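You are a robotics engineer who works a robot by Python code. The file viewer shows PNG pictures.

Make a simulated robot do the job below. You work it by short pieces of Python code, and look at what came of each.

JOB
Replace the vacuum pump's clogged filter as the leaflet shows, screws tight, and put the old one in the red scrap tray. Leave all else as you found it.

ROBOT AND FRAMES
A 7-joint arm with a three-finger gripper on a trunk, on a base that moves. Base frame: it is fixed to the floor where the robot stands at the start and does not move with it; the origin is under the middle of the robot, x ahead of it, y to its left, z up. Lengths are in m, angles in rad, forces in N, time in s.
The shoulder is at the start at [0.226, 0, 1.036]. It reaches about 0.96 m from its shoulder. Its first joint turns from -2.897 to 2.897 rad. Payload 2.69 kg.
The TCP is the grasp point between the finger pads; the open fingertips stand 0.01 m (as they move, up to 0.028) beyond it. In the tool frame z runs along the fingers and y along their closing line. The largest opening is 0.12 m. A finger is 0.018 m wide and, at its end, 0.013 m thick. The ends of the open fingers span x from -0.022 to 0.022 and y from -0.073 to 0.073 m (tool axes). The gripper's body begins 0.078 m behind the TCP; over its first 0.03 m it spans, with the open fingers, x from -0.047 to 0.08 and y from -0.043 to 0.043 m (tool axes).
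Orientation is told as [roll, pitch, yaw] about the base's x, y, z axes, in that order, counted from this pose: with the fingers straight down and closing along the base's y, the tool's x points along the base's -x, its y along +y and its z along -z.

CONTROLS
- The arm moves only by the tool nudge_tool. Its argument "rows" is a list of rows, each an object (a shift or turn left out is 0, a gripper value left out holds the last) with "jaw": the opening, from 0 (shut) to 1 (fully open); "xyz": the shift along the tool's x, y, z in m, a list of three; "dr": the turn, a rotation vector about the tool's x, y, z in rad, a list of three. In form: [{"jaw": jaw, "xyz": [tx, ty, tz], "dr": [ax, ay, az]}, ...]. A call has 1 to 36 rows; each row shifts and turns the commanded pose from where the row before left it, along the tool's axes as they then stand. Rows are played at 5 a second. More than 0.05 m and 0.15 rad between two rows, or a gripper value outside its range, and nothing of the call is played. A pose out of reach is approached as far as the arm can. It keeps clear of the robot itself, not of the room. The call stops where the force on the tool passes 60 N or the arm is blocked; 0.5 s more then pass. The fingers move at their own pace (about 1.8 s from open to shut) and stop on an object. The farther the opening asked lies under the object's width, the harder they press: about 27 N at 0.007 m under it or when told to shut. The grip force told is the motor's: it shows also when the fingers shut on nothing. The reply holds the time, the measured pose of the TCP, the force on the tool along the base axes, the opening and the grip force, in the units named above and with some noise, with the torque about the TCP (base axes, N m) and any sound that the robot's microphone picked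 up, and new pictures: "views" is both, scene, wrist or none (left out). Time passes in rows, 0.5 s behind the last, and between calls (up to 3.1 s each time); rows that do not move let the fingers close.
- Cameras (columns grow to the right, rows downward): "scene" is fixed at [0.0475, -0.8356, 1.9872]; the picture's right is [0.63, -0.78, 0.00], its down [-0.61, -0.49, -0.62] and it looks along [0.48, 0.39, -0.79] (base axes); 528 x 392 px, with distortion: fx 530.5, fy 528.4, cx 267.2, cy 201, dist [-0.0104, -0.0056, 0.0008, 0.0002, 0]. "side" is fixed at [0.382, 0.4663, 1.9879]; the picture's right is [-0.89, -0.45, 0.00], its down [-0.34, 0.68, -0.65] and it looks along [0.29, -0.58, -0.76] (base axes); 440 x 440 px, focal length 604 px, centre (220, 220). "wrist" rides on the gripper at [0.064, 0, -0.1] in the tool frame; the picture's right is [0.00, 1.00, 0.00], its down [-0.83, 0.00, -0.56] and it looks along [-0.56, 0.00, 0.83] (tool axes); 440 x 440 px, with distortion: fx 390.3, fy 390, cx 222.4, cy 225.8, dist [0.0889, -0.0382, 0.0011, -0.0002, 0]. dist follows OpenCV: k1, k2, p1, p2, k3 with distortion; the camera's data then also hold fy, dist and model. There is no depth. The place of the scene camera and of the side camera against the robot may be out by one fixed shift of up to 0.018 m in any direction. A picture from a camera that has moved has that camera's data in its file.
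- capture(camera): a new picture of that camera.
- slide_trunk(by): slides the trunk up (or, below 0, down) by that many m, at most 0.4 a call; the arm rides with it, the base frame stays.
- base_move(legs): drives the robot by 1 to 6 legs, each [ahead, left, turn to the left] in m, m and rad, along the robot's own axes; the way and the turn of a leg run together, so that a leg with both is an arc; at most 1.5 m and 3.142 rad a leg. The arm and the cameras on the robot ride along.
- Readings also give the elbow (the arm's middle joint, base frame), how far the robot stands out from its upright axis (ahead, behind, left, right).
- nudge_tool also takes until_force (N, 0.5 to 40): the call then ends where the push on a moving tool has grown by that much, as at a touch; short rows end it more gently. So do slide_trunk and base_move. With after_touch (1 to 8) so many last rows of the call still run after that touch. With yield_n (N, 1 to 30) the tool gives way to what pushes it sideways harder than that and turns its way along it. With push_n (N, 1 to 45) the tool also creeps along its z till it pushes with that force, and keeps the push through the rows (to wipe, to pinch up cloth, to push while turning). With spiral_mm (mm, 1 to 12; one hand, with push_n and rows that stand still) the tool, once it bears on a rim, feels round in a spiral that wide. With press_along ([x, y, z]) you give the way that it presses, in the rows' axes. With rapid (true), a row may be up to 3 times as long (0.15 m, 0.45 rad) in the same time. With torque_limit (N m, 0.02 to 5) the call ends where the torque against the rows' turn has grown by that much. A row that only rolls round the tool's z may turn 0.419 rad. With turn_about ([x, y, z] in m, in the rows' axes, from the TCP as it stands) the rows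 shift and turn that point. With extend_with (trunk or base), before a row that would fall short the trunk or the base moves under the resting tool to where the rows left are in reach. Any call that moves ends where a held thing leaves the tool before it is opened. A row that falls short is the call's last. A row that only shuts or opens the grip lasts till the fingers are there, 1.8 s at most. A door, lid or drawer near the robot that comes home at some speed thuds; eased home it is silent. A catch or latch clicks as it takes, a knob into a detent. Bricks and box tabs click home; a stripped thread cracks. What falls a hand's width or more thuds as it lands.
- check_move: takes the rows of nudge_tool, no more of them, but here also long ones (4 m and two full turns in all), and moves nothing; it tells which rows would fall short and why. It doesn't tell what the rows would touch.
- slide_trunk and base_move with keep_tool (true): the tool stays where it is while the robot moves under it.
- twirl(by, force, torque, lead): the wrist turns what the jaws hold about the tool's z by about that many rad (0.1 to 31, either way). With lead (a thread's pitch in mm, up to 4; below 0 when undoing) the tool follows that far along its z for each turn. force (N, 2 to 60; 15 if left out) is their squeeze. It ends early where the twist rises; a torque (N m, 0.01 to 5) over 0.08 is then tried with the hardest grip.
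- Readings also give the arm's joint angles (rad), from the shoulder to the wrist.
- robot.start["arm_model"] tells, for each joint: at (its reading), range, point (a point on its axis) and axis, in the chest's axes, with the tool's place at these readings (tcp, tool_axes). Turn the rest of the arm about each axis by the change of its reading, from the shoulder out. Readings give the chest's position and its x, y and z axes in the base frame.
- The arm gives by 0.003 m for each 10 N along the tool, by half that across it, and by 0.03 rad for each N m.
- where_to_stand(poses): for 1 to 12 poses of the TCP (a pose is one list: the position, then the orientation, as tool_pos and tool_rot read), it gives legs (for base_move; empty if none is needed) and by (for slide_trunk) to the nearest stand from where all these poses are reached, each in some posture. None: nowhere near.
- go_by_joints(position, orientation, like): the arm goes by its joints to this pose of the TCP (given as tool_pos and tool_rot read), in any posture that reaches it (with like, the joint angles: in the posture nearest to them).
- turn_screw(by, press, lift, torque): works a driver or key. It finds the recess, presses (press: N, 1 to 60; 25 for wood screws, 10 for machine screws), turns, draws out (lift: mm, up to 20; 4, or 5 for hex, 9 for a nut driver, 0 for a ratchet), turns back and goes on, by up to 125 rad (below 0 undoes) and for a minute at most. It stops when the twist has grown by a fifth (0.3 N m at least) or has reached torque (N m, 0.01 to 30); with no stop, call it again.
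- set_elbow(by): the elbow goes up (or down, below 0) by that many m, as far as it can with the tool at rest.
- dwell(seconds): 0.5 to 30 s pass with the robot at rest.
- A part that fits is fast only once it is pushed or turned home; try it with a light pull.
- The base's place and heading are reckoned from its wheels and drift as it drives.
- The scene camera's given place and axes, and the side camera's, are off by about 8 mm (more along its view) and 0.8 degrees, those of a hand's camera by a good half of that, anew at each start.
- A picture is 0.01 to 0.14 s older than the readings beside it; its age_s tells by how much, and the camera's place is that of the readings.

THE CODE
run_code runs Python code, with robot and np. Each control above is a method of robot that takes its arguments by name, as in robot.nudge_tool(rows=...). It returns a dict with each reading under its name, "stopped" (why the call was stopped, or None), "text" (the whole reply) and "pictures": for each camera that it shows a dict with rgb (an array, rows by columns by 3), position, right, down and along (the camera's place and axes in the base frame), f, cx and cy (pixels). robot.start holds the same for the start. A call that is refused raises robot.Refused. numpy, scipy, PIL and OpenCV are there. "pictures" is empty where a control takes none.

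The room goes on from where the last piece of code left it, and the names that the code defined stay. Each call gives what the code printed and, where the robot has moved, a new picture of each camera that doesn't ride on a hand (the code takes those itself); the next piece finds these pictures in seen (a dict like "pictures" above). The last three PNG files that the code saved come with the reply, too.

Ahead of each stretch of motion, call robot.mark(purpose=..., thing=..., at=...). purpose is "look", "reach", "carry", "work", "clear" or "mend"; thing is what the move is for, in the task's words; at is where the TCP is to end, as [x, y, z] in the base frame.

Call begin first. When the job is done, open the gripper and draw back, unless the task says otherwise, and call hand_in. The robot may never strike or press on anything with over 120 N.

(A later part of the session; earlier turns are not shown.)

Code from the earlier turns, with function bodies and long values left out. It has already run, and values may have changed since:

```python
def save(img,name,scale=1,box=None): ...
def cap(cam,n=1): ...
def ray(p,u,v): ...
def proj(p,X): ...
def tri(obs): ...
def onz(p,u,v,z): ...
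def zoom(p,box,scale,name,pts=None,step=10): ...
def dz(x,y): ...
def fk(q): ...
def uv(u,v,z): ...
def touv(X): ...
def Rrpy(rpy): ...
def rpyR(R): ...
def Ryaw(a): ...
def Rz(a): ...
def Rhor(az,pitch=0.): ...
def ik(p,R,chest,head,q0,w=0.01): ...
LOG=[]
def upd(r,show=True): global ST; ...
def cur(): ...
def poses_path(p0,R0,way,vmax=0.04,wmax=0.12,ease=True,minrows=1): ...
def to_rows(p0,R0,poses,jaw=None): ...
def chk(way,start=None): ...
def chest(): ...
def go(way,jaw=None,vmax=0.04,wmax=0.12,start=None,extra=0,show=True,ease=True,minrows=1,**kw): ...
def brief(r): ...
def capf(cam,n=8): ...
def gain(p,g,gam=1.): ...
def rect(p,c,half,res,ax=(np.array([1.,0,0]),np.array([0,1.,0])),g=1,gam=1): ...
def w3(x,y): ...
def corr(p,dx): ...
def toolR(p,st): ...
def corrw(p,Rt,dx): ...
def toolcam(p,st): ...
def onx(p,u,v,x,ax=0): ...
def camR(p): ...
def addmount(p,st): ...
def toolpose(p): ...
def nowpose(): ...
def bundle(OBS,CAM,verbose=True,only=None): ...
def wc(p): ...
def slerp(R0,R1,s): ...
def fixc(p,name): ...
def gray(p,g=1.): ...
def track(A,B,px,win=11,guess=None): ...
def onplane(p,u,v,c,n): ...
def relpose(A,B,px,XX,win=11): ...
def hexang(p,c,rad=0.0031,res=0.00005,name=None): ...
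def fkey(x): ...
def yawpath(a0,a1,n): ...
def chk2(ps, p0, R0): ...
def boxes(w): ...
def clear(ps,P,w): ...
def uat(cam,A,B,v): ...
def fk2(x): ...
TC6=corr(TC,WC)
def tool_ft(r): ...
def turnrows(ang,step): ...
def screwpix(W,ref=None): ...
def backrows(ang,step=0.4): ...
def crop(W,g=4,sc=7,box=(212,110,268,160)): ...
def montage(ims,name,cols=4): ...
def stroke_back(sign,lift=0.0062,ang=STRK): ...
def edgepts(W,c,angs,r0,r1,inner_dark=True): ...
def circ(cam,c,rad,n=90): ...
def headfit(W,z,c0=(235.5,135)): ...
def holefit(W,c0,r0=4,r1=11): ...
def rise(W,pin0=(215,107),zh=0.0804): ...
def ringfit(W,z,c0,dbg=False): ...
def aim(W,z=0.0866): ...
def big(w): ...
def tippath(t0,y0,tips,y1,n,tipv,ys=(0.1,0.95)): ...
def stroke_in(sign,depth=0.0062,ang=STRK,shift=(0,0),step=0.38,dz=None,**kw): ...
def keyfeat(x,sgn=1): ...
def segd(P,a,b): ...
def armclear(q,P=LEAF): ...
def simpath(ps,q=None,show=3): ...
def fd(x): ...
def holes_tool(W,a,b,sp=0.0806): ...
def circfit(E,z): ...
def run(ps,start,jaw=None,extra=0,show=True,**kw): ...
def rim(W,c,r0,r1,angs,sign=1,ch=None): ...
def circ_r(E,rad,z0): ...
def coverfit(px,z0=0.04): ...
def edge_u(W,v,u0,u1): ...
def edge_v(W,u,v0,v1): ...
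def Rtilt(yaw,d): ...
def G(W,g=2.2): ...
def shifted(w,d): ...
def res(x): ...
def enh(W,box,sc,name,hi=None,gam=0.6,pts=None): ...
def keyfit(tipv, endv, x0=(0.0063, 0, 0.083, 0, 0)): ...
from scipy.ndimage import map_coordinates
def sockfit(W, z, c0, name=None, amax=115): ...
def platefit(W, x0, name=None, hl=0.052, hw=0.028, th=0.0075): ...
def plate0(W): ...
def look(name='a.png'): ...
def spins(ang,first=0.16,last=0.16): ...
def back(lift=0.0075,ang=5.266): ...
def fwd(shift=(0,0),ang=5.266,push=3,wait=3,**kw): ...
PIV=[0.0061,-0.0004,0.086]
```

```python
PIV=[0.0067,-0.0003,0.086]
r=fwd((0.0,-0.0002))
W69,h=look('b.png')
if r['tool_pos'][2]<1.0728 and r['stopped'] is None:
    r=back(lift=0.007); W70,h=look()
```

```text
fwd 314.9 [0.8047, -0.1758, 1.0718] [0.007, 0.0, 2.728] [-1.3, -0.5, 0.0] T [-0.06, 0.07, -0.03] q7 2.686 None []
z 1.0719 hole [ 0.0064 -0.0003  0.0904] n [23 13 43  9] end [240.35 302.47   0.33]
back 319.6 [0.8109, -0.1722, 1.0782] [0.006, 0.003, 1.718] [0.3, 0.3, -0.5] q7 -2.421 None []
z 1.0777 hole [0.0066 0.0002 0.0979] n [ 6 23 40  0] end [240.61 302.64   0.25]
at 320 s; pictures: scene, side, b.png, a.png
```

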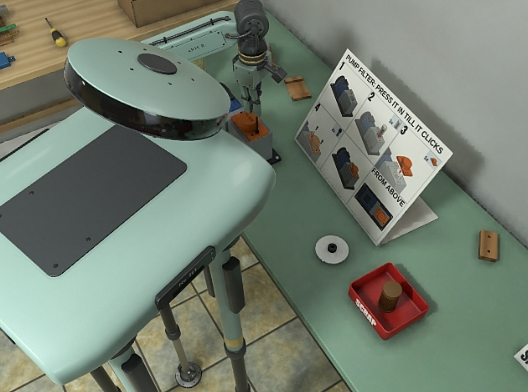

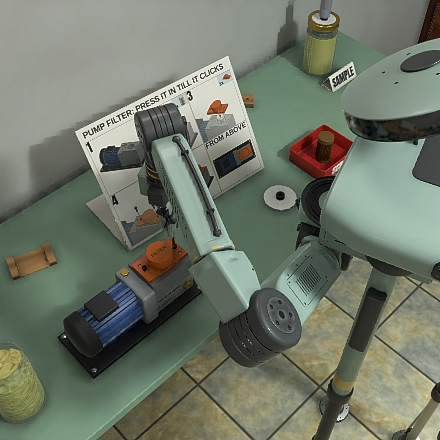

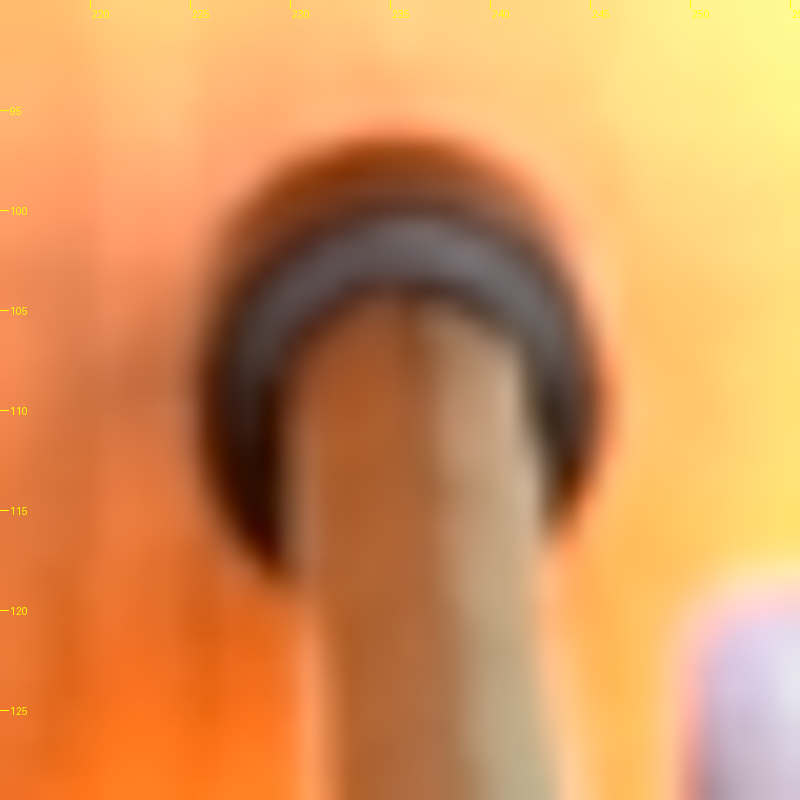

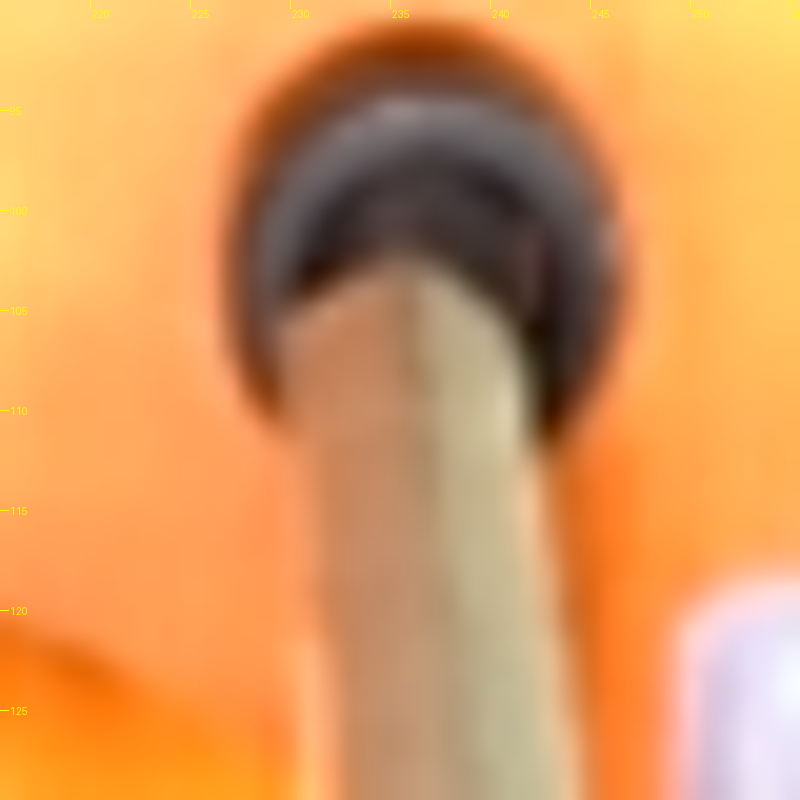

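```python
PIV=[0.0066,-0.0003,0.086]
r=fwd((0.0004,0.0006),torque_limit=0.2)
W71,h=look('b.png')
if r['tool_pos'][2]<1.0725 and r['stopped'] is None:
    r=back(lift=0.0065); W72,h=look()
```

```text
fwd 324.7 [0.8039, -0.1764, 1.0701] [0.004, 0.004, 2.729] [1.1, -0.9, -0.1] T [-0.08, -0.05, 0.02] q7 2.686 None []
z 1.0702 hole [ 0.0067 -0.0002  0.0893] n [23 13 43  9] end [241.15 303.14   0.28]
back 329.6 [0.8091, -0.1718, 1.0771] [0.002, 0.0, 1.716] [-0.2, -0.3, -0.2] q7 -2.423 None []
z 1.0759 hole [ 0.0067 -0.001   0.0965] n [ 7 23 40  0] end [240.81 303.09   0.25]
at 330 s; pictures: scene, side, b.png, a.png
```

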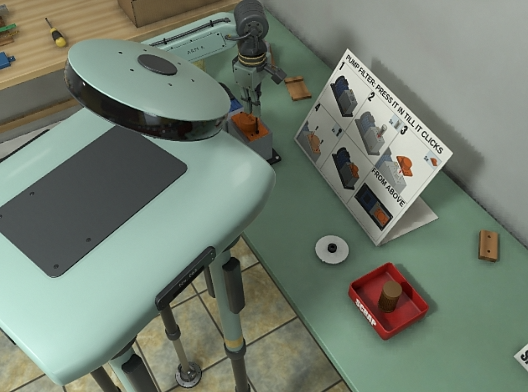

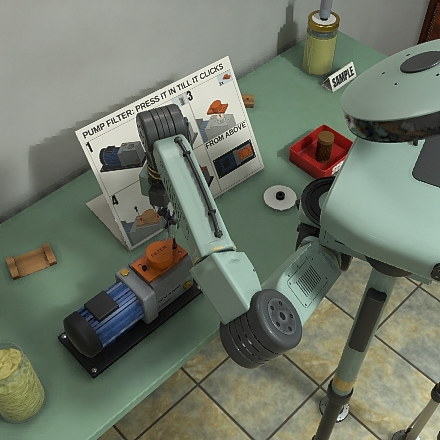

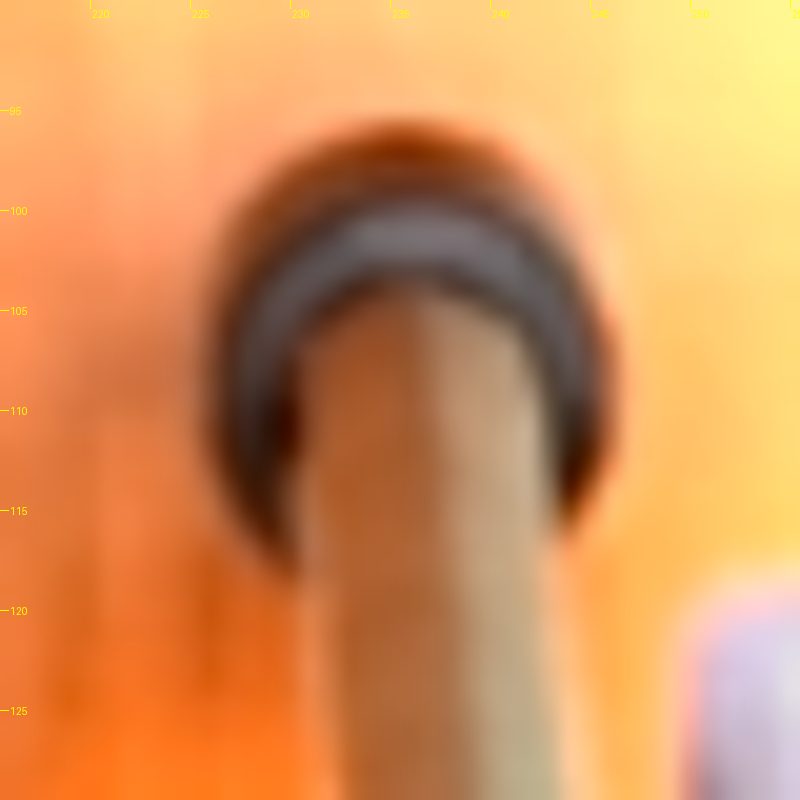

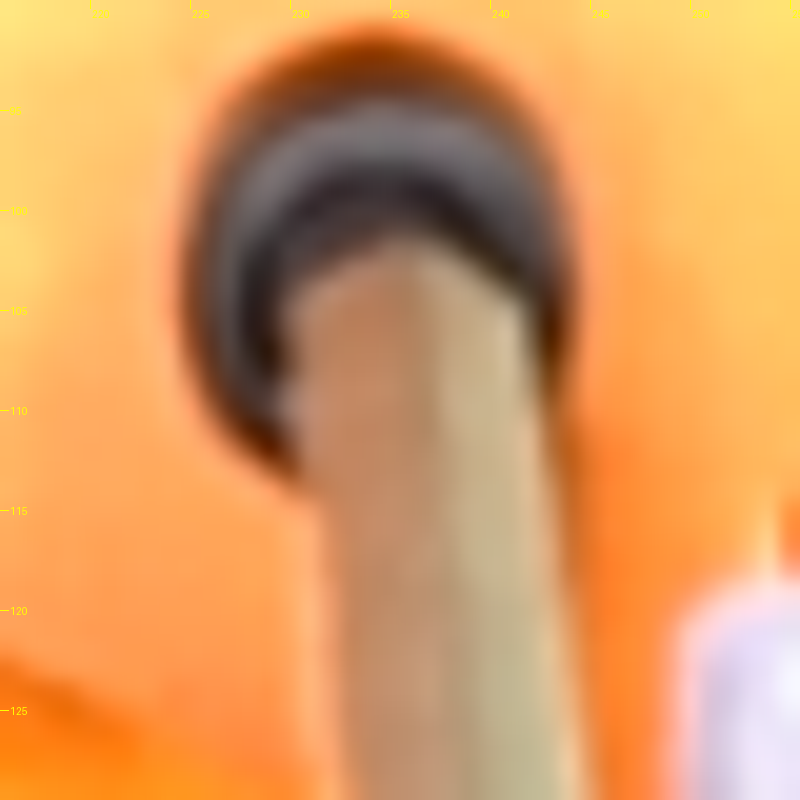

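```python
def fwd2(shift,steps,push=3,wait=3,**kw):
    rows=[{'xyz':[float(shift[0]),float(shift[1]),0]}]+[{}]*wait+[{'dr':[0,0,float(x)]} for x in steps]
    r=robot.nudge_tool(rows=rows,turn_about=PIV,push_n=push,**kw); upd(r,show=False)
    print('fwd',r['clock'],r['tool_pos'],r['tool_rot'],r['wrist_force'],'T',r['ft_torque'],'q7',r['joint angles'][6],r['stopped'],[l for l in r['text'].split('\n') if 'sound' in l or 'hear' in l])
    return r
PIV=[0.0069,-0.0002,0.086]
st=[0.1]+[0.284]*12; st+=[(5.266-sum(st))/10]*10
r=fwd2((0.0,-0.0006),st,torque_limit=0.15)
W73,h=look('b.png')
if r['tool_pos'][2]<1.0715 and r['stopped'] is None:
    r=back(lift=0.0065); W74,h=look()
```

```text
fwd 335.4 [0.8047, -0.1776, 1.071] [0.001, 0.004, 2.733] [0.4, -1.7, 2.5] T [-0.06, -0.02, -0.02] q7 2.684 None []
z 1.0708 hole [ 0.0063 -0.0004  0.0908] n [23 13 43  9] end [240.67 302.66   0.31]
back 340.2 [0.8094, -0.1741, 1.0768] [0.0, -0.002, 1.716] [0.5, -0.7, -1.1] q7 -2.421 None []
z 1.0756 hole [ 0.0061 -0.0002  0.0963] n [ 6 23 41  0] end [241.1  303.21   0.25]
at 340 s; pictures: scene, side, b.png, a.png
```

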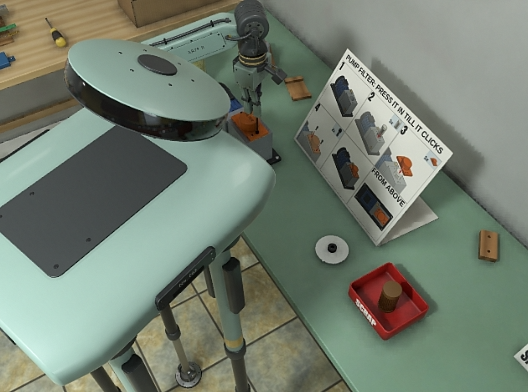

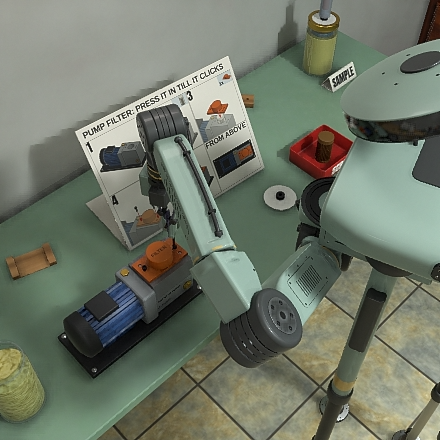

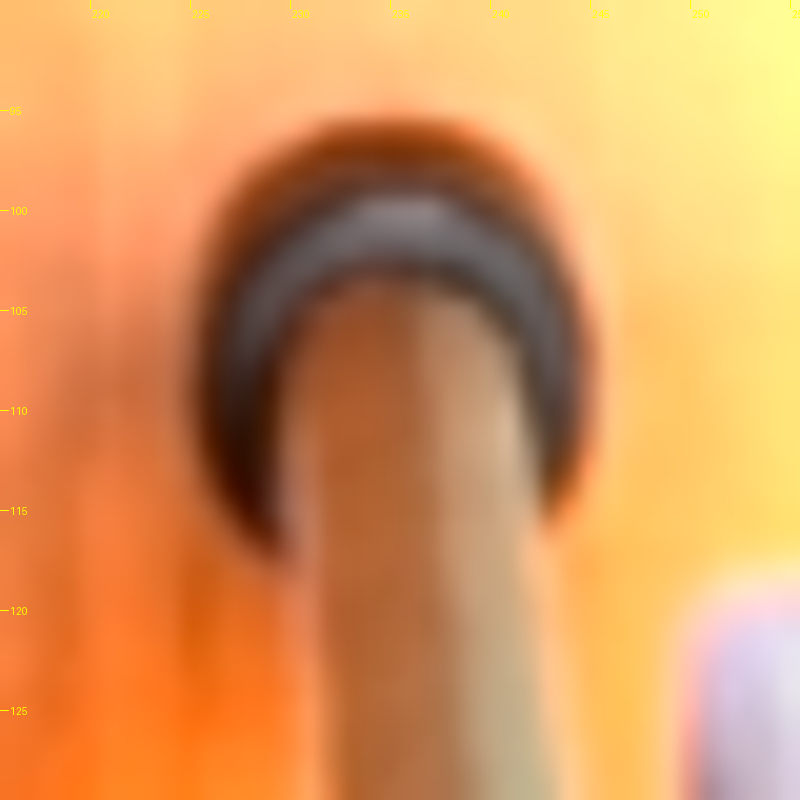

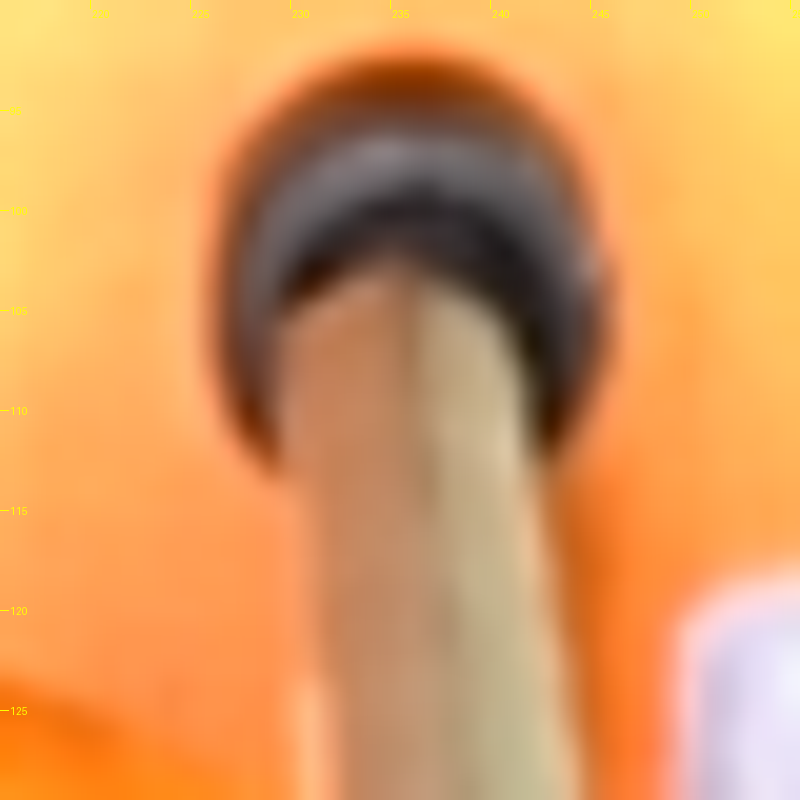

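```python
def headpos(W,ref=None):
    # silhouette of the head against the orange plate: left/right flanks and the top arc
    f=W['f32']; o=f[...,0]
    best=None
    cu=235.5
    vs=np.arange(86,112,0.1)
    for it in range(2):
        pr=np.mean([map_coordinates(o,[vs,np.full_like(vs,cu+d)],order=1) for d in (-2,-1,0,1,2)],0)
        bg=pr[:15].mean(); k=np.where(pr<(bg+18)/2)[0][0]; vt=vs[k]
        us=np.arange(220,252,0.1); pr=np.mean([map_coordinates(o,[np.full_like(us,vt+d),us],order=1) for d in (9,10,11,12)],0)
        l=us[np.where(pr<(pr[:15].mean()+12)/2)[0][0]]; rr=us[np.where(pr<(pr[-25:].mean()+12)/2)[0][-1]]; cu=(l+rr)/2
    b=f[...,2]; pr=np.mean([map_coordinates(b,[vs,np.full_like(vs,cu+d)],order=1) for d in (-2,-1,0,1,2)],0)
    m=(vs>vt+2)&(vs<vt+8.0); w=np.clip(pr[m]-0.6*pr[m].max(),0,None); vr=(w*vs[m]).sum()/w.sum()
    return cu,vt,vr,rr-l
for nm in ('W66','W68','W70','W72','W74','W65','W67','W69','W71','W73'):
    W=globals()[nm]; x0=list(plate0(W)); pf=platefit(W,x0); h=pf[4]
    cu,vt,vr,wd=headpos(W)
    zs=np.linspace(-0.02,0,201); q=proj(TC6,np.c_[np.full(201,h[0]+0.0041),np.full(201,h[1]),h[2]+zs])
    print(nm,h.round(4),round(cu,2),round(vt,2),round(vr,2),round(wd,1),'head top over plate',round(-np.interp(-vr,-q[:,1],zs)*1000,2))
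```

```text
W66 [ 0.0054 -0.0006  0.0998] 235.0 93.2 98.54 19.2 head top over plate 7.93
W68 [ 0.0065 -0.0007  0.0992] 234.85 91.0 96.06 19.5 head top over plate 7.22
W70 [0.0066 0.0002 0.0979] 236.6 90.8 95.55 20.0 head top over plate 5.45
W72 [ 0.0067 -0.001   0.0965] 234.5 91.2 96.32 19.8 head top over plate 5.74
W74 [ 0.0061 -0.0002  0.0963] 236.0 92.3 97.47 19.8 head top over plate 5.21
W65 [ 0.0062 -0.0005  0.0915] 234.85 96.9 102.82 19.7 head top over plate 9.01
W67 [ 0.0064 -0.0004  0.0901] 235.5 96.6 102.52 19.8 head top over plate 7.79
W69 [ 0.0064 -0.0003  0.0904] 235.45 96.2 101.95 19.9 head top over plate 7.26
W71 [ 0.0067 -0.0002  0.0893] 235.9 95.6 101.42 20.0 head top over plate 6.44
W73 [ 0.0063 -0.0004  0.0908] 235.2 95.4 100.74 19.8 head top over plate 5.47
at 340 s; pictures: none, as the robot has not moved
```

```python
PIV=[0.0065,-0.0003,0.086]
r=fwd2((-0.0001,0.0003),[0.06]+[0.12]*29,push=5,wait=5,torque_limit=0.15); print(r['text'])
W75,h=look('b.png')
```

```text
fwd 347.8 [0.8085, -0.1853, 1.0685] [-0.005, -0.002, -1.827] [-0.7, -0.1, 6.0] T [0.06, 0.05, 0.02] q7 0.923 None []
clock: 347.8
tool_pos: [0.8085, -0.1853, 1.0685]
tool_rot: [-0.005, -0.002, -1.827]
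wrist_force: [-0.7, -0.1, 6.0]
ft_torque: [0.06, 0.05, 0.02]
gripper_width: 0.0051
grasp_force: 25.0
joint angles: [-1.454, 1.756, 0.853, 2.142, -2.173, -2.032, 0.923]
elbow: [0.5964, 0.0407, 1.1263]
joints allow a turn about the tool's z of: [1.92, -0.873]
trunk travel left (down, up): [-0.614, -0.001]
robot x, y, heading: [0.2983, -0.3031, 0.004]
stands out: [0.562, 0.306, 0.413, 0.306]
chest position: [0.4269, -0.3031, 1.0365]
chest axes: [[1.0, 0.0027, 0.0003], [-0.0027, 1.0, 0.0001], [-0.0003, -0.0001, 1.0]]
z 1.0683 hole [0.0117 0.0008 0.0761] n [ 0 11  8 16] end [242.51 303.85   0.38]
at 348 s; pictures: scene, side, b.png
```

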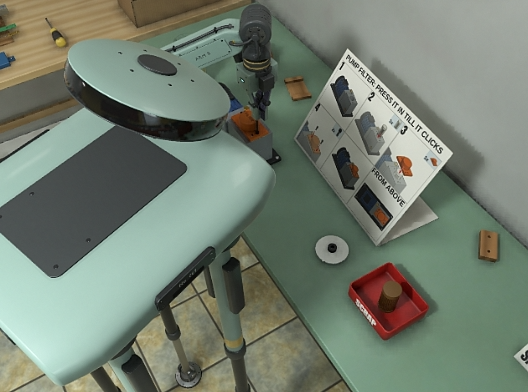

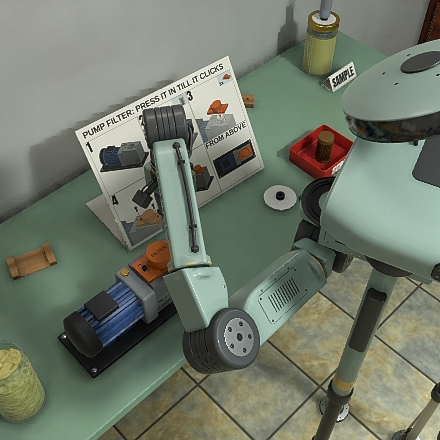

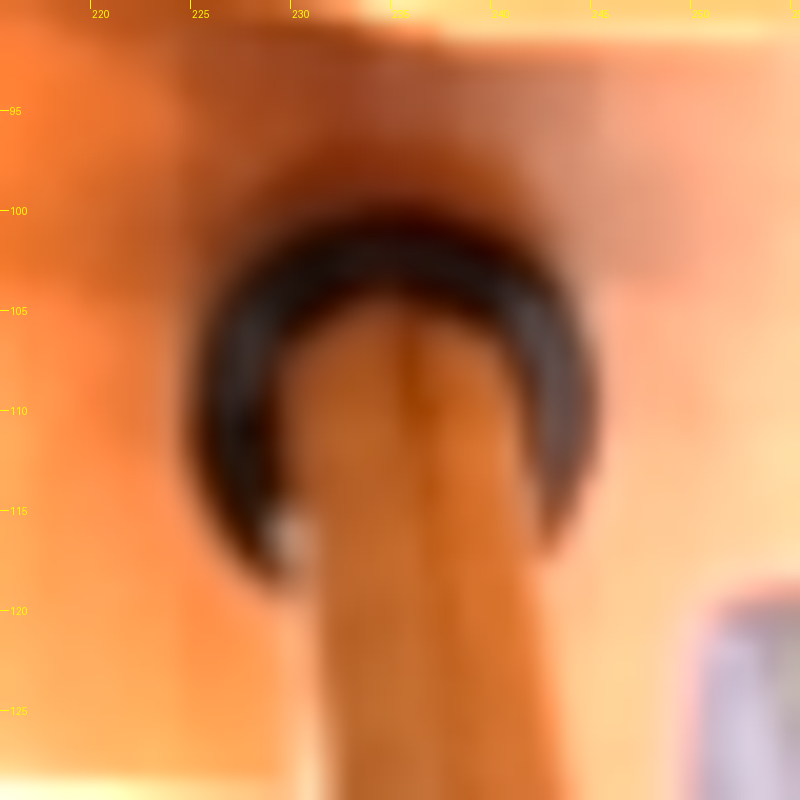

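```python
def turn(steps,push=5,**kw):
    rows=[{'dr':[0,0,float(x)]} for x in steps]
    r=robot.nudge_tool(rows=rows,turn_about=PIV,push_n=push,**kw); upd(r,show=False)
    print('turn',r['clock'],r['tool_pos'],r['tool_rot'],r['wrist_force'],'T',r['ft_torque'],'q7',r['joint angles'][6],'w',r['gripper_width'],r['stopped'],[l for l in r['text'].split('\n') if 'sound' in l or 'hear' in l])
    return r
r=turn([0.12]*15,torque_limit=0.15); print(r['text'])
W76,h=look('b.png'); print(headpos(W76))
```

```text
turn 350.2 [0.8049, -0.1812, 1.0699] [-0.001, 0.005, -2.793] [-0.3, -0.1, -0.3] T [-0.01, -0.01, -0.01] q7 1.908 w 0.0051 stopped in row 9: the torque grew by the amount asked; the commanded pose is now the measured one []
clock: 350.2
tool_pos: [0.8049, -0.1812, 1.0699]
tool_rot: [-0.001, 0.005, -2.793]
wrist_force: [-0.3, -0.1, -0.3]
ft_torque: [-0.01, -0.01, -0.01]
gripper_width: 0.0051
grasp_force: 25.1
joint angles: [-1.484, 1.763, 0.848, 2.155, -2.18, -2.023, 1.908]
elbow: [0.5835, 0.0422, 1.1307]
joints allow a turn about the tool's z of: [1.047, -0.873]
trunk travel left (down, up): [-0.614, -0.001]
robot x, y, heading: [0.2983, -0.3031, 0.002]
stands out: [0.59, 0.306, 0.415, 0.306]
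chest position: [0.4272, -0.303, 1.0364]
chest axes: [[1.0, 0.0026, 0.0], [-0.0026, 1.0, 0.0], [0.0, 0.0, 1.0]]
stopped in row 9: the torque grew by the amount asked; the commanded pose is now the measured one
z 1.0676 hole [ 0.0069 -0.0004  0.0884] n [ 0  8 14 21] end [242.98 303.91   0.13]
(np.float64(236.14999999999907), np.float64(96.09999999999943), np.float64(102.33967098403143), np.float64(19.89999999999887))
at 350 s; pictures: scene, side, b.png
```

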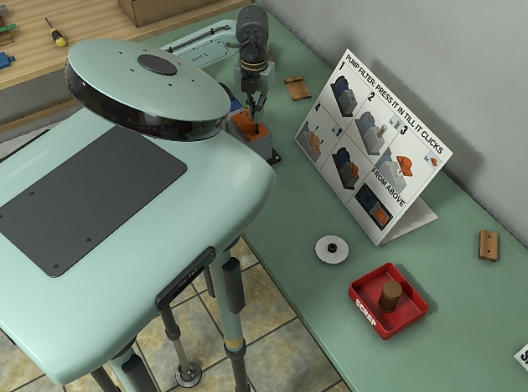

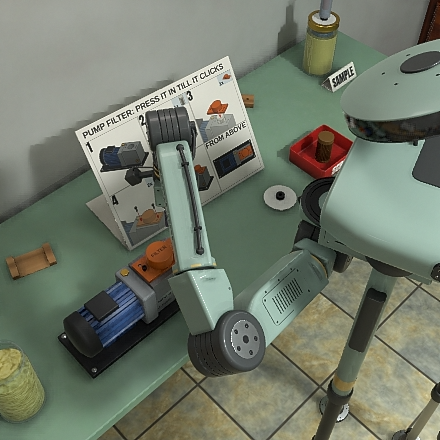

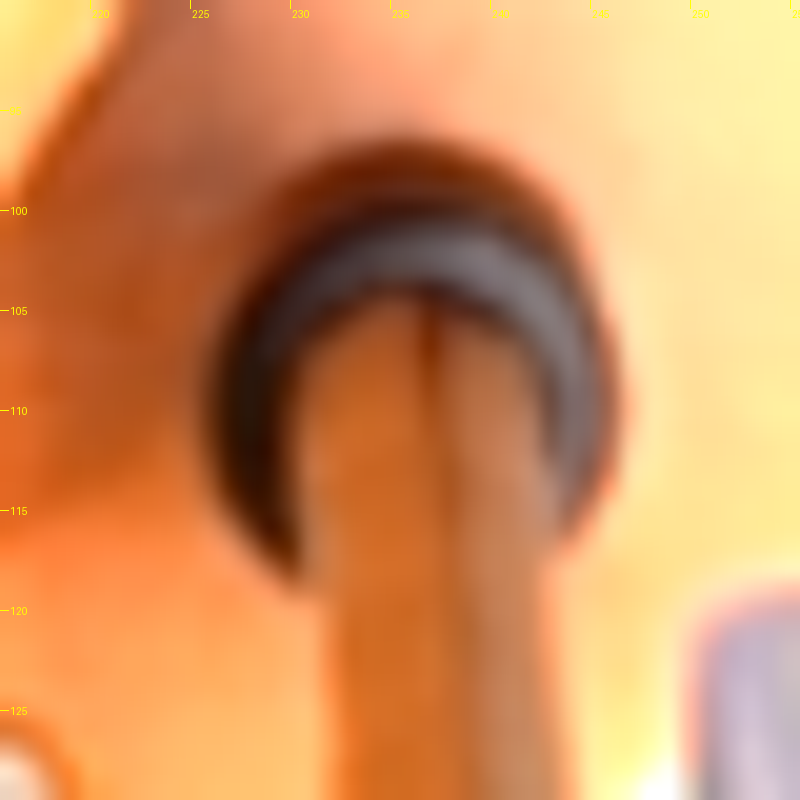

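```python
r=turn([0.03]*24,torque_limit=0.45); print(r['text'])
W77,h=look('b.png')
zoom(gain(W77,2.5),(200,90,300,330),4,'a.png')
```

```text
turn 356.7 [0.8039, -0.1785, 1.0683] [-0.011, 0.003, 3.01] [-0.2, 1.1, -0.1] T [-0.01, 0.0, 0.2] q7 2.395 w 0.0051 stopped in row 18: the torque grew by the amount asked; the commanded pose is now the measured one []
clock: 356.7
tool_pos: [0.8039, -0.1785, 1.0683]
tool_rot: [-0.011, 0.003, 3.01]
wrist_force: [-0.2, 1.1, -0.1]
ft_torque: [-0.01, 0.0, 0.2]
gripper_width: 0.0051
grasp_force: 25.4
joint angles: [-1.489, 1.765, 0.848, 2.155, -2.175, -2.026, 2.395]
elbow: [0.5806, 0.0453, 1.1301]
joints allow a turn about the tool's z of: [0.524, -0.873]
trunk travel left (down, up): [-0.614, -0.001]
robot x, y, heading: [0.2983, -0.3031, 0.002]
stands out: [0.591, 0.306, 0.416, 0.306]
chest position: [0.4271, -0.303, 1.0363]
chest axes: [[1.0, 0.0025, 0.0001], [-0.0025, 1.0, 0.0], [-0.0001, 0.0, 1.0]]
stopped in row 18: the torque grew by the amount asked; the commanded pose is now the measured one
z 1.0686 hole [0.0066 0.0002 0.0892] n [21 11 28 11] end [236.51 324.5    0.72]
at 357 s; pictures: scene, side, b.png, a.png
```

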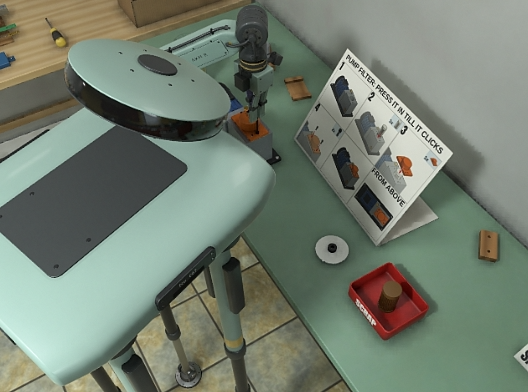

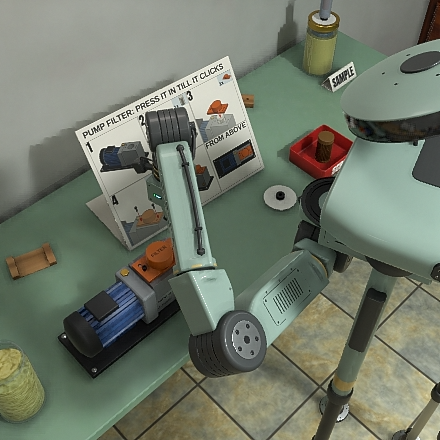

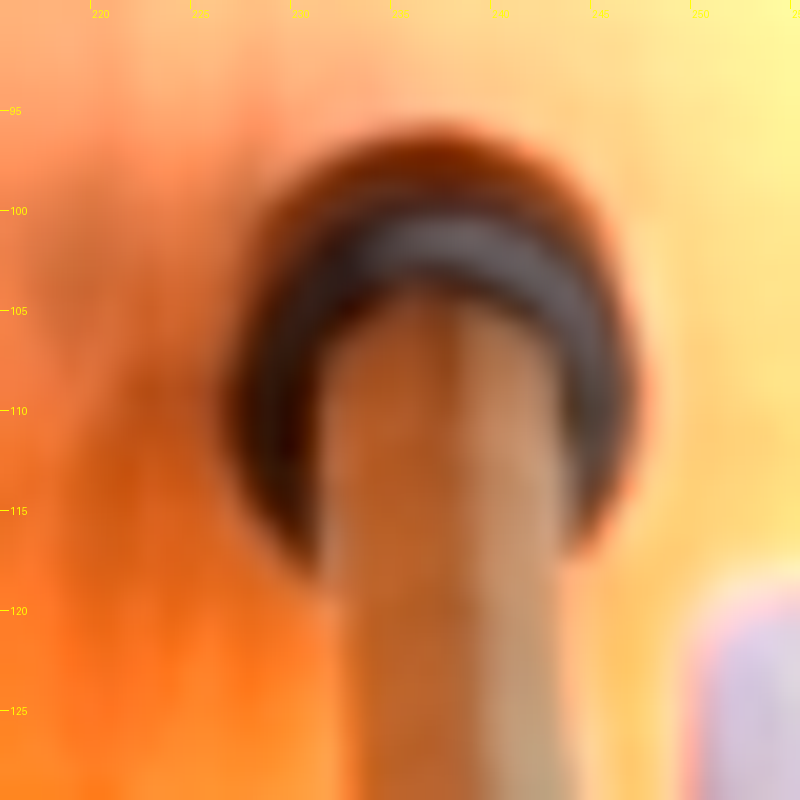

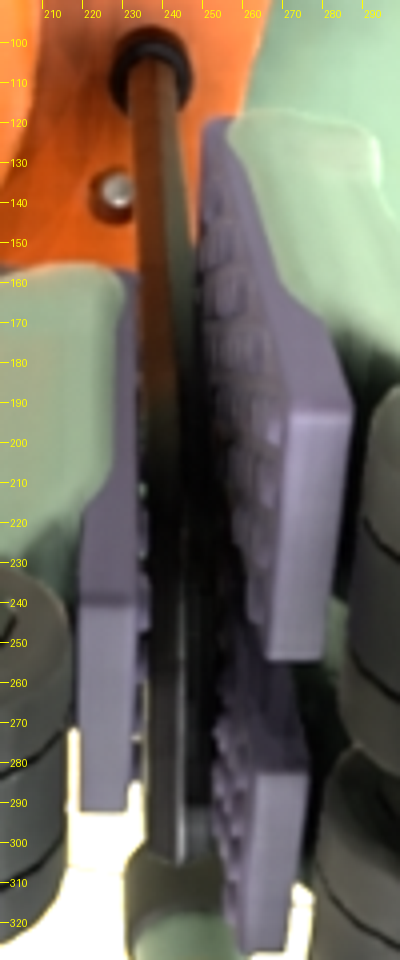

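```python
for l in LOG:
    if 50<l['clock']<190 and abs(l['tool_pos'][2]-1.067)<0.012:
        print(l['clock'],l['tool_pos'],l['tool_rot'][2],'F',l['wrist_force'],'T',l['ft_torque'],l['gripper_width'],(l['stopped'] or '')[:60],[x for x in l.get('text','').split('\n') if 'sound' in x or 'hear' in x])
```

```text
52.1 [0.8431, -0.1044, 1.0711] -3.127 F [-0.7, -0.1, -0.4] T [0.01, 0.03, -0.01] 0.0053  []
56.6 [0.8408, -0.1089, 1.066] 2.164 F [-0.7, 0.6, 3.4] T [0.03, 0.07, -0.02] 0.0053  []
60.6 [0.8445, -0.104, 1.0719] -3.131 F [0.6, -0.1, -0.8] T [-0.01, -0.02, 0.02] 0.0053  []
65.1 [0.8412, -0.1089, 1.0661] 2.154 F [-0.6, -0.9, -0.2] T [-0.06, 0.05, -0.01] 0.0053  []
69.3 [0.8433, -0.1028, 1.0728] -3.131 F [0.6, 0.4, 0.0] T [0.0, -0.02, 0.0] 0.0053  []
73.7 [0.8398, -0.1097, 1.0677] 2.153 F [0.2, 0.3, -0.2] T [0.04, -0.02, 0.0] 0.0053  []
77.8 [0.844, -0.1034, 1.0741] -3.13 F [0.1, 0.0, 0.2] T [0.01, -0.02, 0.01] 0.0053  []
82.4 [0.8405, -0.1092, 1.069] 2.156 F [-0.5, -1.4, -0.2] T [0.0, -0.02, 0.01] 0.0053  []
86.5 [0.8437, -0.1055, 1.0771] -3.131 F [0.6, -0.1, 0.0] T [-0.01, -0.01, 0.01] 0.0053  []
90.9 [0.8407, -0.1085, 1.0696] 2.153 F [0.2, -0.2, 0.4] T [0.0, 0.0, -0.03] 0.0053  []
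95.2 [0.8439, -0.1033, 1.0766] -3.132 F [0.0, -0.7, -0.3] T [-0.02, -0.01, 0.01] 0.0053  []
99.4 [0.8423, -0.1091, 1.0722] 2.155 F [-0.8, -0.4, -0.4] T [0.05, 0.02, -0.02] 0.0053  []
103.5 [0.8445, -0.1048, 1.0779] -3.135 F [0.3, -0.3, -1.1] T [-0.03, 0.01, 0.01] 0.0053  []
107.8 [0.8401, -0.1076, 1.072] 2.157 F [1.3, -0.4, 0.1] T [0.01, 0.01, 0.03] 0.0053  []
111.8 [0.8442, -0.1024, 1.0784] -3.136 F [-0.5, -0.3, -0.9] T [-0.01, 0.03, 0.02] 0.0053  []
116.1 [0.8409, -0.1075, 1.0726] 2.151 F [1.0, 0.3, 0.0] T [0.01, -0.02, -0.03] 0.0053  []
121.2 [0.8167, -0.1823, 1.0723] 2.778 F [0.8, 0.0, -0.2] T [-0.02, 0.0, 0.03] 0.0053  []
124.1 [0.8166, -0.182, 1.0642] 2.781 F [0.2, 0.2, 0.3] T [-0.05, -0.02, -0.02] 0.0053 stopped in row 11: the force on the tool changed by as much  []
128.8 [0.8175, -0.1797, 1.0636] -3.103 F [-0.6, -0.1, -2.8] T [0.0, 0.06, 0.0] 0.0053  []
132.7 [0.8131, -0.1854, 1.0655] 1.779 F [-0.6, 0.0, 3.8] T [0.08, 0.04, -0.04] 0.0053  []
136.7 [0.8165, -0.1831, 1.0705] 2.779 F [-0.8, 0.2, 0.3] T [-0.01, -0.01, 0.0] 0.0053  []
141.1 [0.8132, -0.1856, 1.0665] 1.782 F [-1.3, 0.3, 0.8] T [-0.06, 0.16, 0.01] 0.0053  []
145.2 [0.8167, -0.1824, 1.071] 2.776 F [0.1, 0.2, -0.2] T [0.05, 0.0, 0.0] 0.0053  []
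149.5 [0.8129, -0.1871, 1.0666] 1.783 F [-1.1, 0.9, 2.5] T [0.09, 0.08, 0.0] 0.0053  []
153.6 [0.8175, -0.1808, 1.072] 2.775 F [-0.5, 0.7, -0.2] T [0.03, 0.01, -0.01] 0.0053  []
157.9 [0.8131, -0.1856, 1.0674] 1.783 F [-1.0, 1.3, -0.5] T [0.09, 0.11, 0.0] 0.0053  []
162.1 [0.8185, -0.1828, 1.0746] 2.776 F [-0.2, -0.4, 0.1] T [0.01, 0.01, -0.02] 0.0053  []
166.6 [0.8121, -0.1861, 1.0692] 1.779 F [0.3, -0.9, 0.2] T [-0.03, 0.0, 0.0] 0.0053  []
170.6 [0.8172, -0.1819, 1.0748] 2.774 F [-0.2, -0.6, -1.0] T [0.0, -0.05, 0.02] 0.0053  []
174.9 [0.8127, -0.1872, 1.07] 1.777 F [0.0, 0.5, 7.1] T [0.02, 0.1, -0.04] 0.0053  []
178.9 [0.816, -0.1813, 1.0741] 2.773 F [0.1, -0.2, -0.3] T [0.0, 0.0, 0.0] 0.0053  []
181.5 [0.8151, -0.1801, 1.0692] 2.776 F [0.2, -0.1, -1.3] T [0.01, 0.02, -0.03] 0.0053 stopped in row 10: the force on the tool changed by as much  []
185.4 [0.8125, -0.1828, 1.0683] 1.777 F [-0.4, -0.7, 0.2] T [-0.03, 0.0, -0.02] 0.0053  []
189.7 [0.8164, -0.1809, 1.0756] 2.778 F [0.3, -0.1, 1.0] T [0.03, -0.03, 0.01] 0.0053  []
at 357 s; pictures: none, as the robot has not moved
```

```python
for l in LOG:
    if 25<l['clock']<53:
        print(l['clock'],l['tool_pos'],l['tool_rot'][2],'F',l['wrist_force'],'T',l['ft_torque'],l['gripper_width'],(l['stopped'] or '')[:70])
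print([ (l['clock'],l.get('text','')) for l in LOG if 128<l['clock']<129])
D2=capf('side',30); zoom(gain(D2,1.2),(70,50,280,260),6,'a.png',step=50)
S2=capf('scene',30); zoom(gain(S2,1.2),(285,40,460,250),6,'b.png',step=50)
```

```text
25.2 [0.8223, -0.0881, 1.037] -2.043 F [0.4, 0.4, 0.3] T [0.0, -0.01, -0.01] 0.0168 
26.2 [0.8223, -0.0881, 1.037] -2.025 F [-0.9, 1.0, -0.2] T [-0.02, 0.0, 0.01] 0.0241 
33.9 [0.902, -0.0581, 1.0562] -2.482 F [0.1, 0.4, 0.0] T [-0.01, 0.01, -0.02] 0.0301 
35.6 [0.8478, -0.097, 1.0644] -2.433 F [0.0, -1.7, -0.3] T [-0.04, 0.02, 0.02] 0.0301 
37.0 [0.847, -0.0962, 1.0634] -2.431 F [-0.9, -0.1, -0.4] T [0.01, 0.02, -0.02] 0.0053 
41.2 [0.8395, -0.0982, 1.064] -2.03 F [1.3, -0.8, 0.0] T [-0.08, -0.07, -0.01] 0.0053 
44.6 [0.8298, -0.1037, 1.0651] 0.07 F [-0.6, -2.0, 2.5] T [-0.11, 0.0, -0.04] 0.0053 
48.1 [0.8407, -0.1096, 1.0648] 2.16 F [0.0, -0.3, 3.5] T [-0.02, -0.03, -0.02] 0.0053 
52.1 [0.8431, -0.1044, 1.0711] -3.127 F [-0.7, -0.1, -0.4] T [0.01, 0.03, -0.01] 0.0053 
[(128.8, "clock: 128.8\ntool_pos: [0.8175, -0.1797, 1.0636]\ntool_rot: [-0.004, 0.0, -3.103]\nwrist_force: [-0.6, -0.1, -2.8]\nft_torque: [0.0, 0.06, 0.0]\ngripper_width: 0.0053\ngrasp_force: 26.0\njoint angles: [-1.592, 1.927, 0.96, 2.128, -2.217, -1.848, 2.365]\nelbow: [0.5459, 0.029, 1.1823]\njoints allow a turn about the tool's z of: [0.698, 0.0]\ntrunk travel left (down, up): [-0.614, -0.001]\nrobot x, y, heading: [0.2982, -0.3031, 0.004]\nstands out: [0.605, 0.306, 0.408, 0.306]\nchest position: [0.4255, -0.3019, 1.0369]\nchest axes: [[1.0, 0.0026, -0.0001], [-0.0026, 1.0, -0.0001], [0.0001, 0.0001, 1.0]]")]
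at 357 s; pictures: a.png, b.png
```

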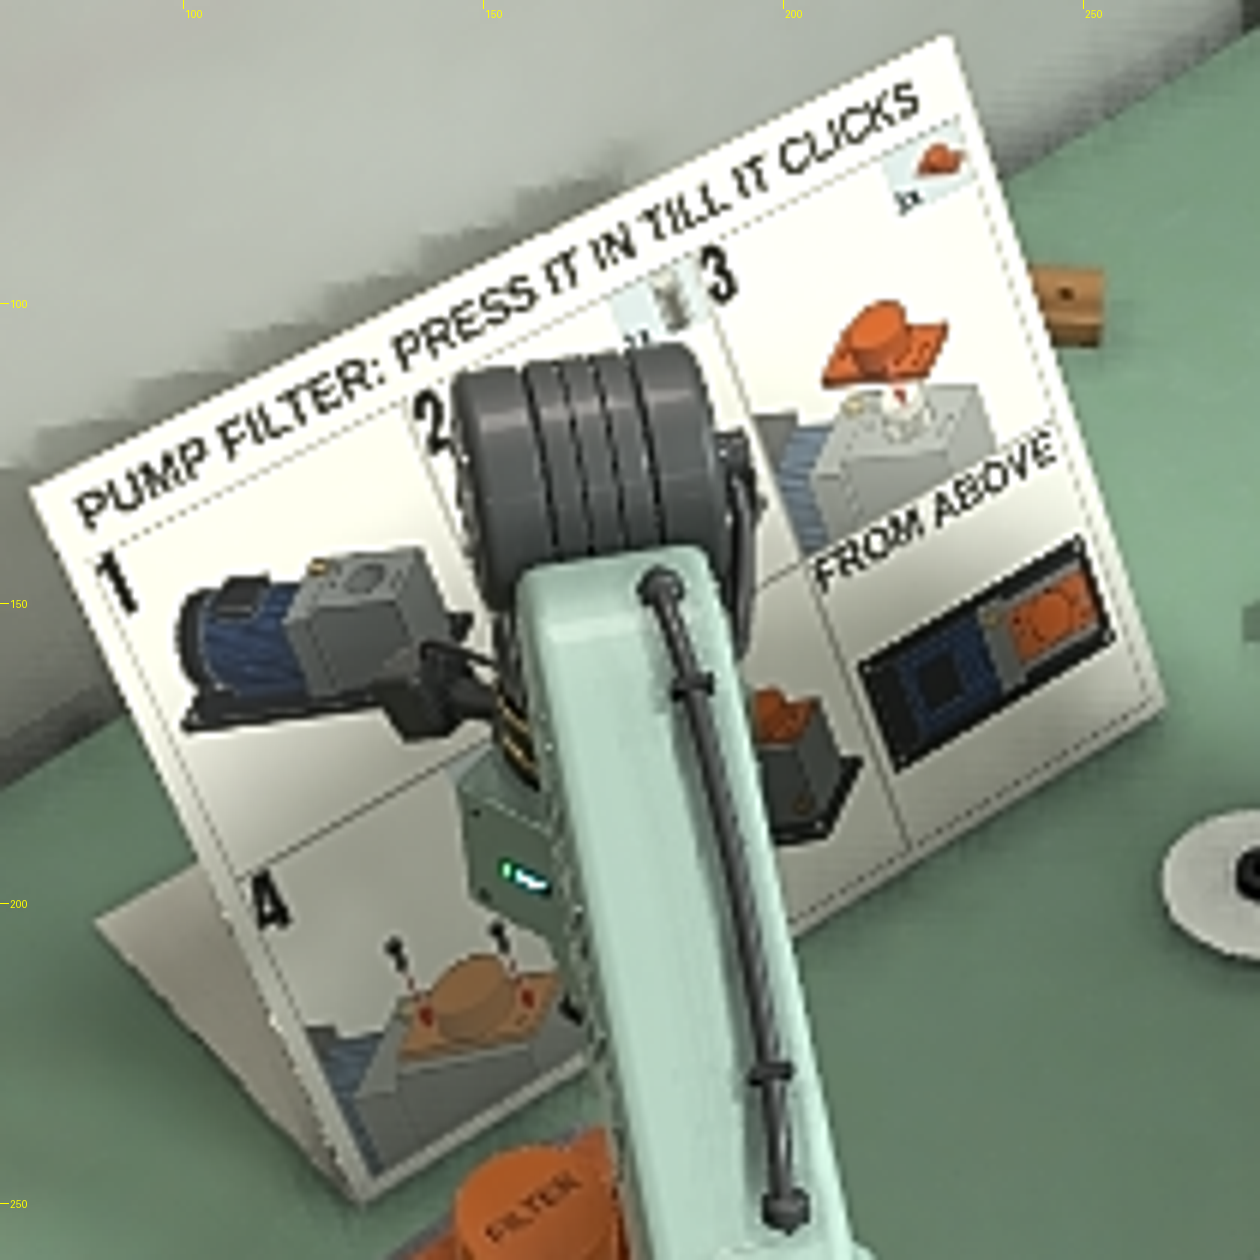

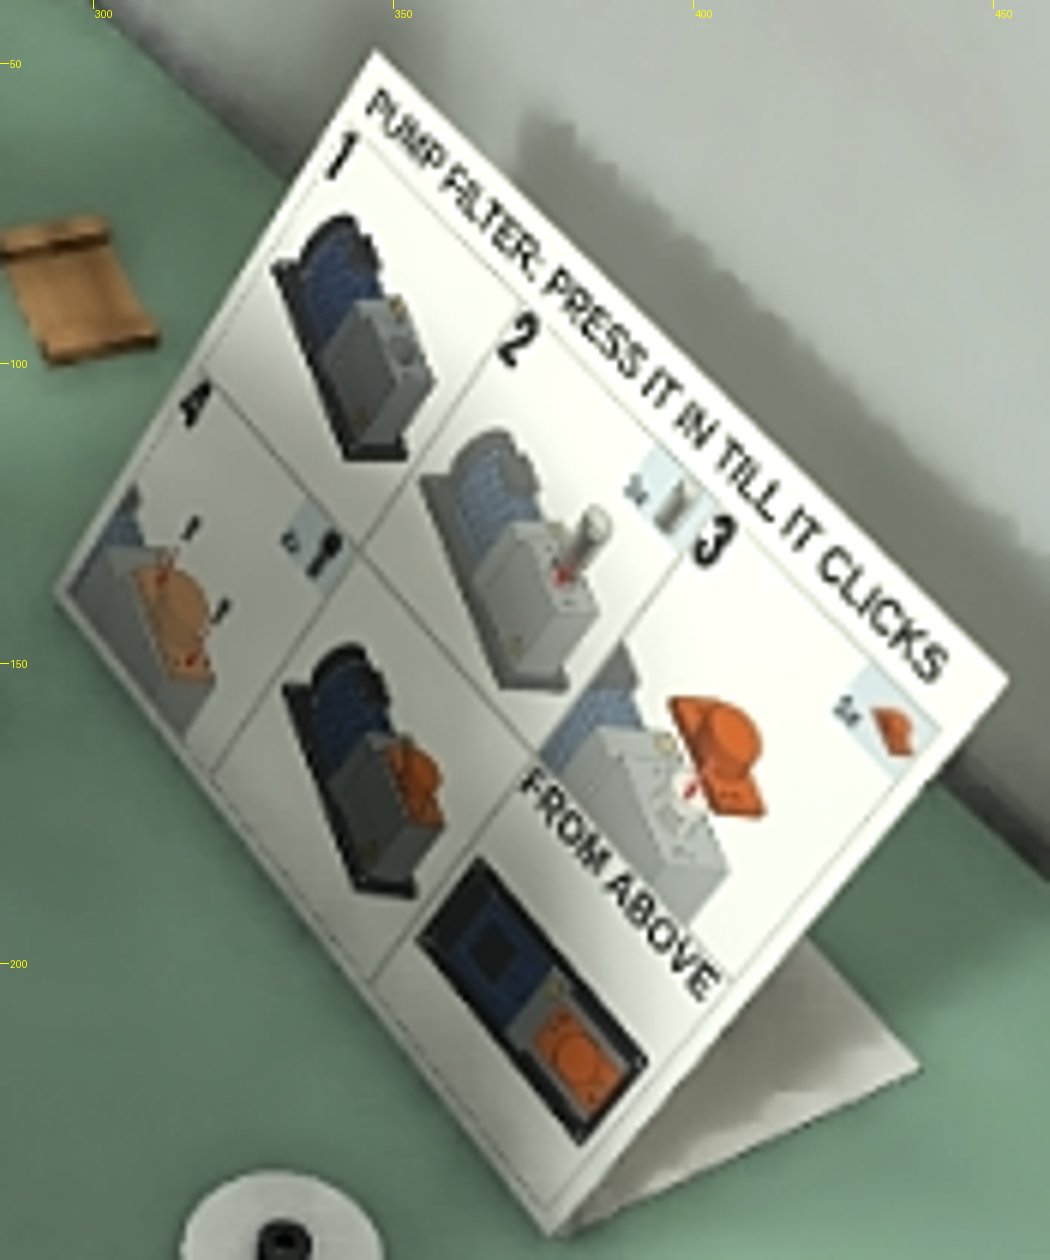

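```python
r=turn([0.03]*7+[0.02,0,0,0],torque_limit=0.52); print(r['text'])
W78,h=look('b.png')
zoom(gain(W78,2.5),(200,90,300,330),4,'a.png')
```

```text
turn 360.7 [0.8051, -0.1771, 1.0681] [-0.016, 0.0, 2.792] [0.4, -0.6, 5.6] T [0.2, -0.11, 0.52] q7 2.618 w 0.0055 None []
clock: 360.7
tool_pos: [0.8051, -0.1771, 1.0681]
tool_rot: [-0.016, 0.0, 2.792]
wrist_force: [0.4, -0.6, 5.6]
mean force: [0.15, -0.15, 4.73]
ft_torque: [0.2, -0.11, 0.52]
gripper_width: 0.0055
grasp_force: 25.9
joint angles: [-1.492, 1.765, 0.85, 2.155, -2.168, -2.026, 2.618]
elbow: [0.5774, 0.0447, 1.1273]
joints allow a turn about the tool's z of: [0.349, -0.698]
trunk travel left (down, up): [-0.614, -0.001]
robot x, y, heading: [0.2983, -0.3031, 0.002]
stands out: [0.589, 0.306, 0.416, 0.306]
chest position: [0.427, -0.3031, 1.0365]
chest axes: [[1.0, 0.0026, 0.0003], [-0.0026, 1.0, 0.0001], [-0.0003, -0.0001, 1.0]]
z 1.0692 hole [0.007  0.001  0.0889] n [23 13 43  9] end [244.6  303.51   0.26]
at 361 s; pictures: scene, side, b.png, a.png
```

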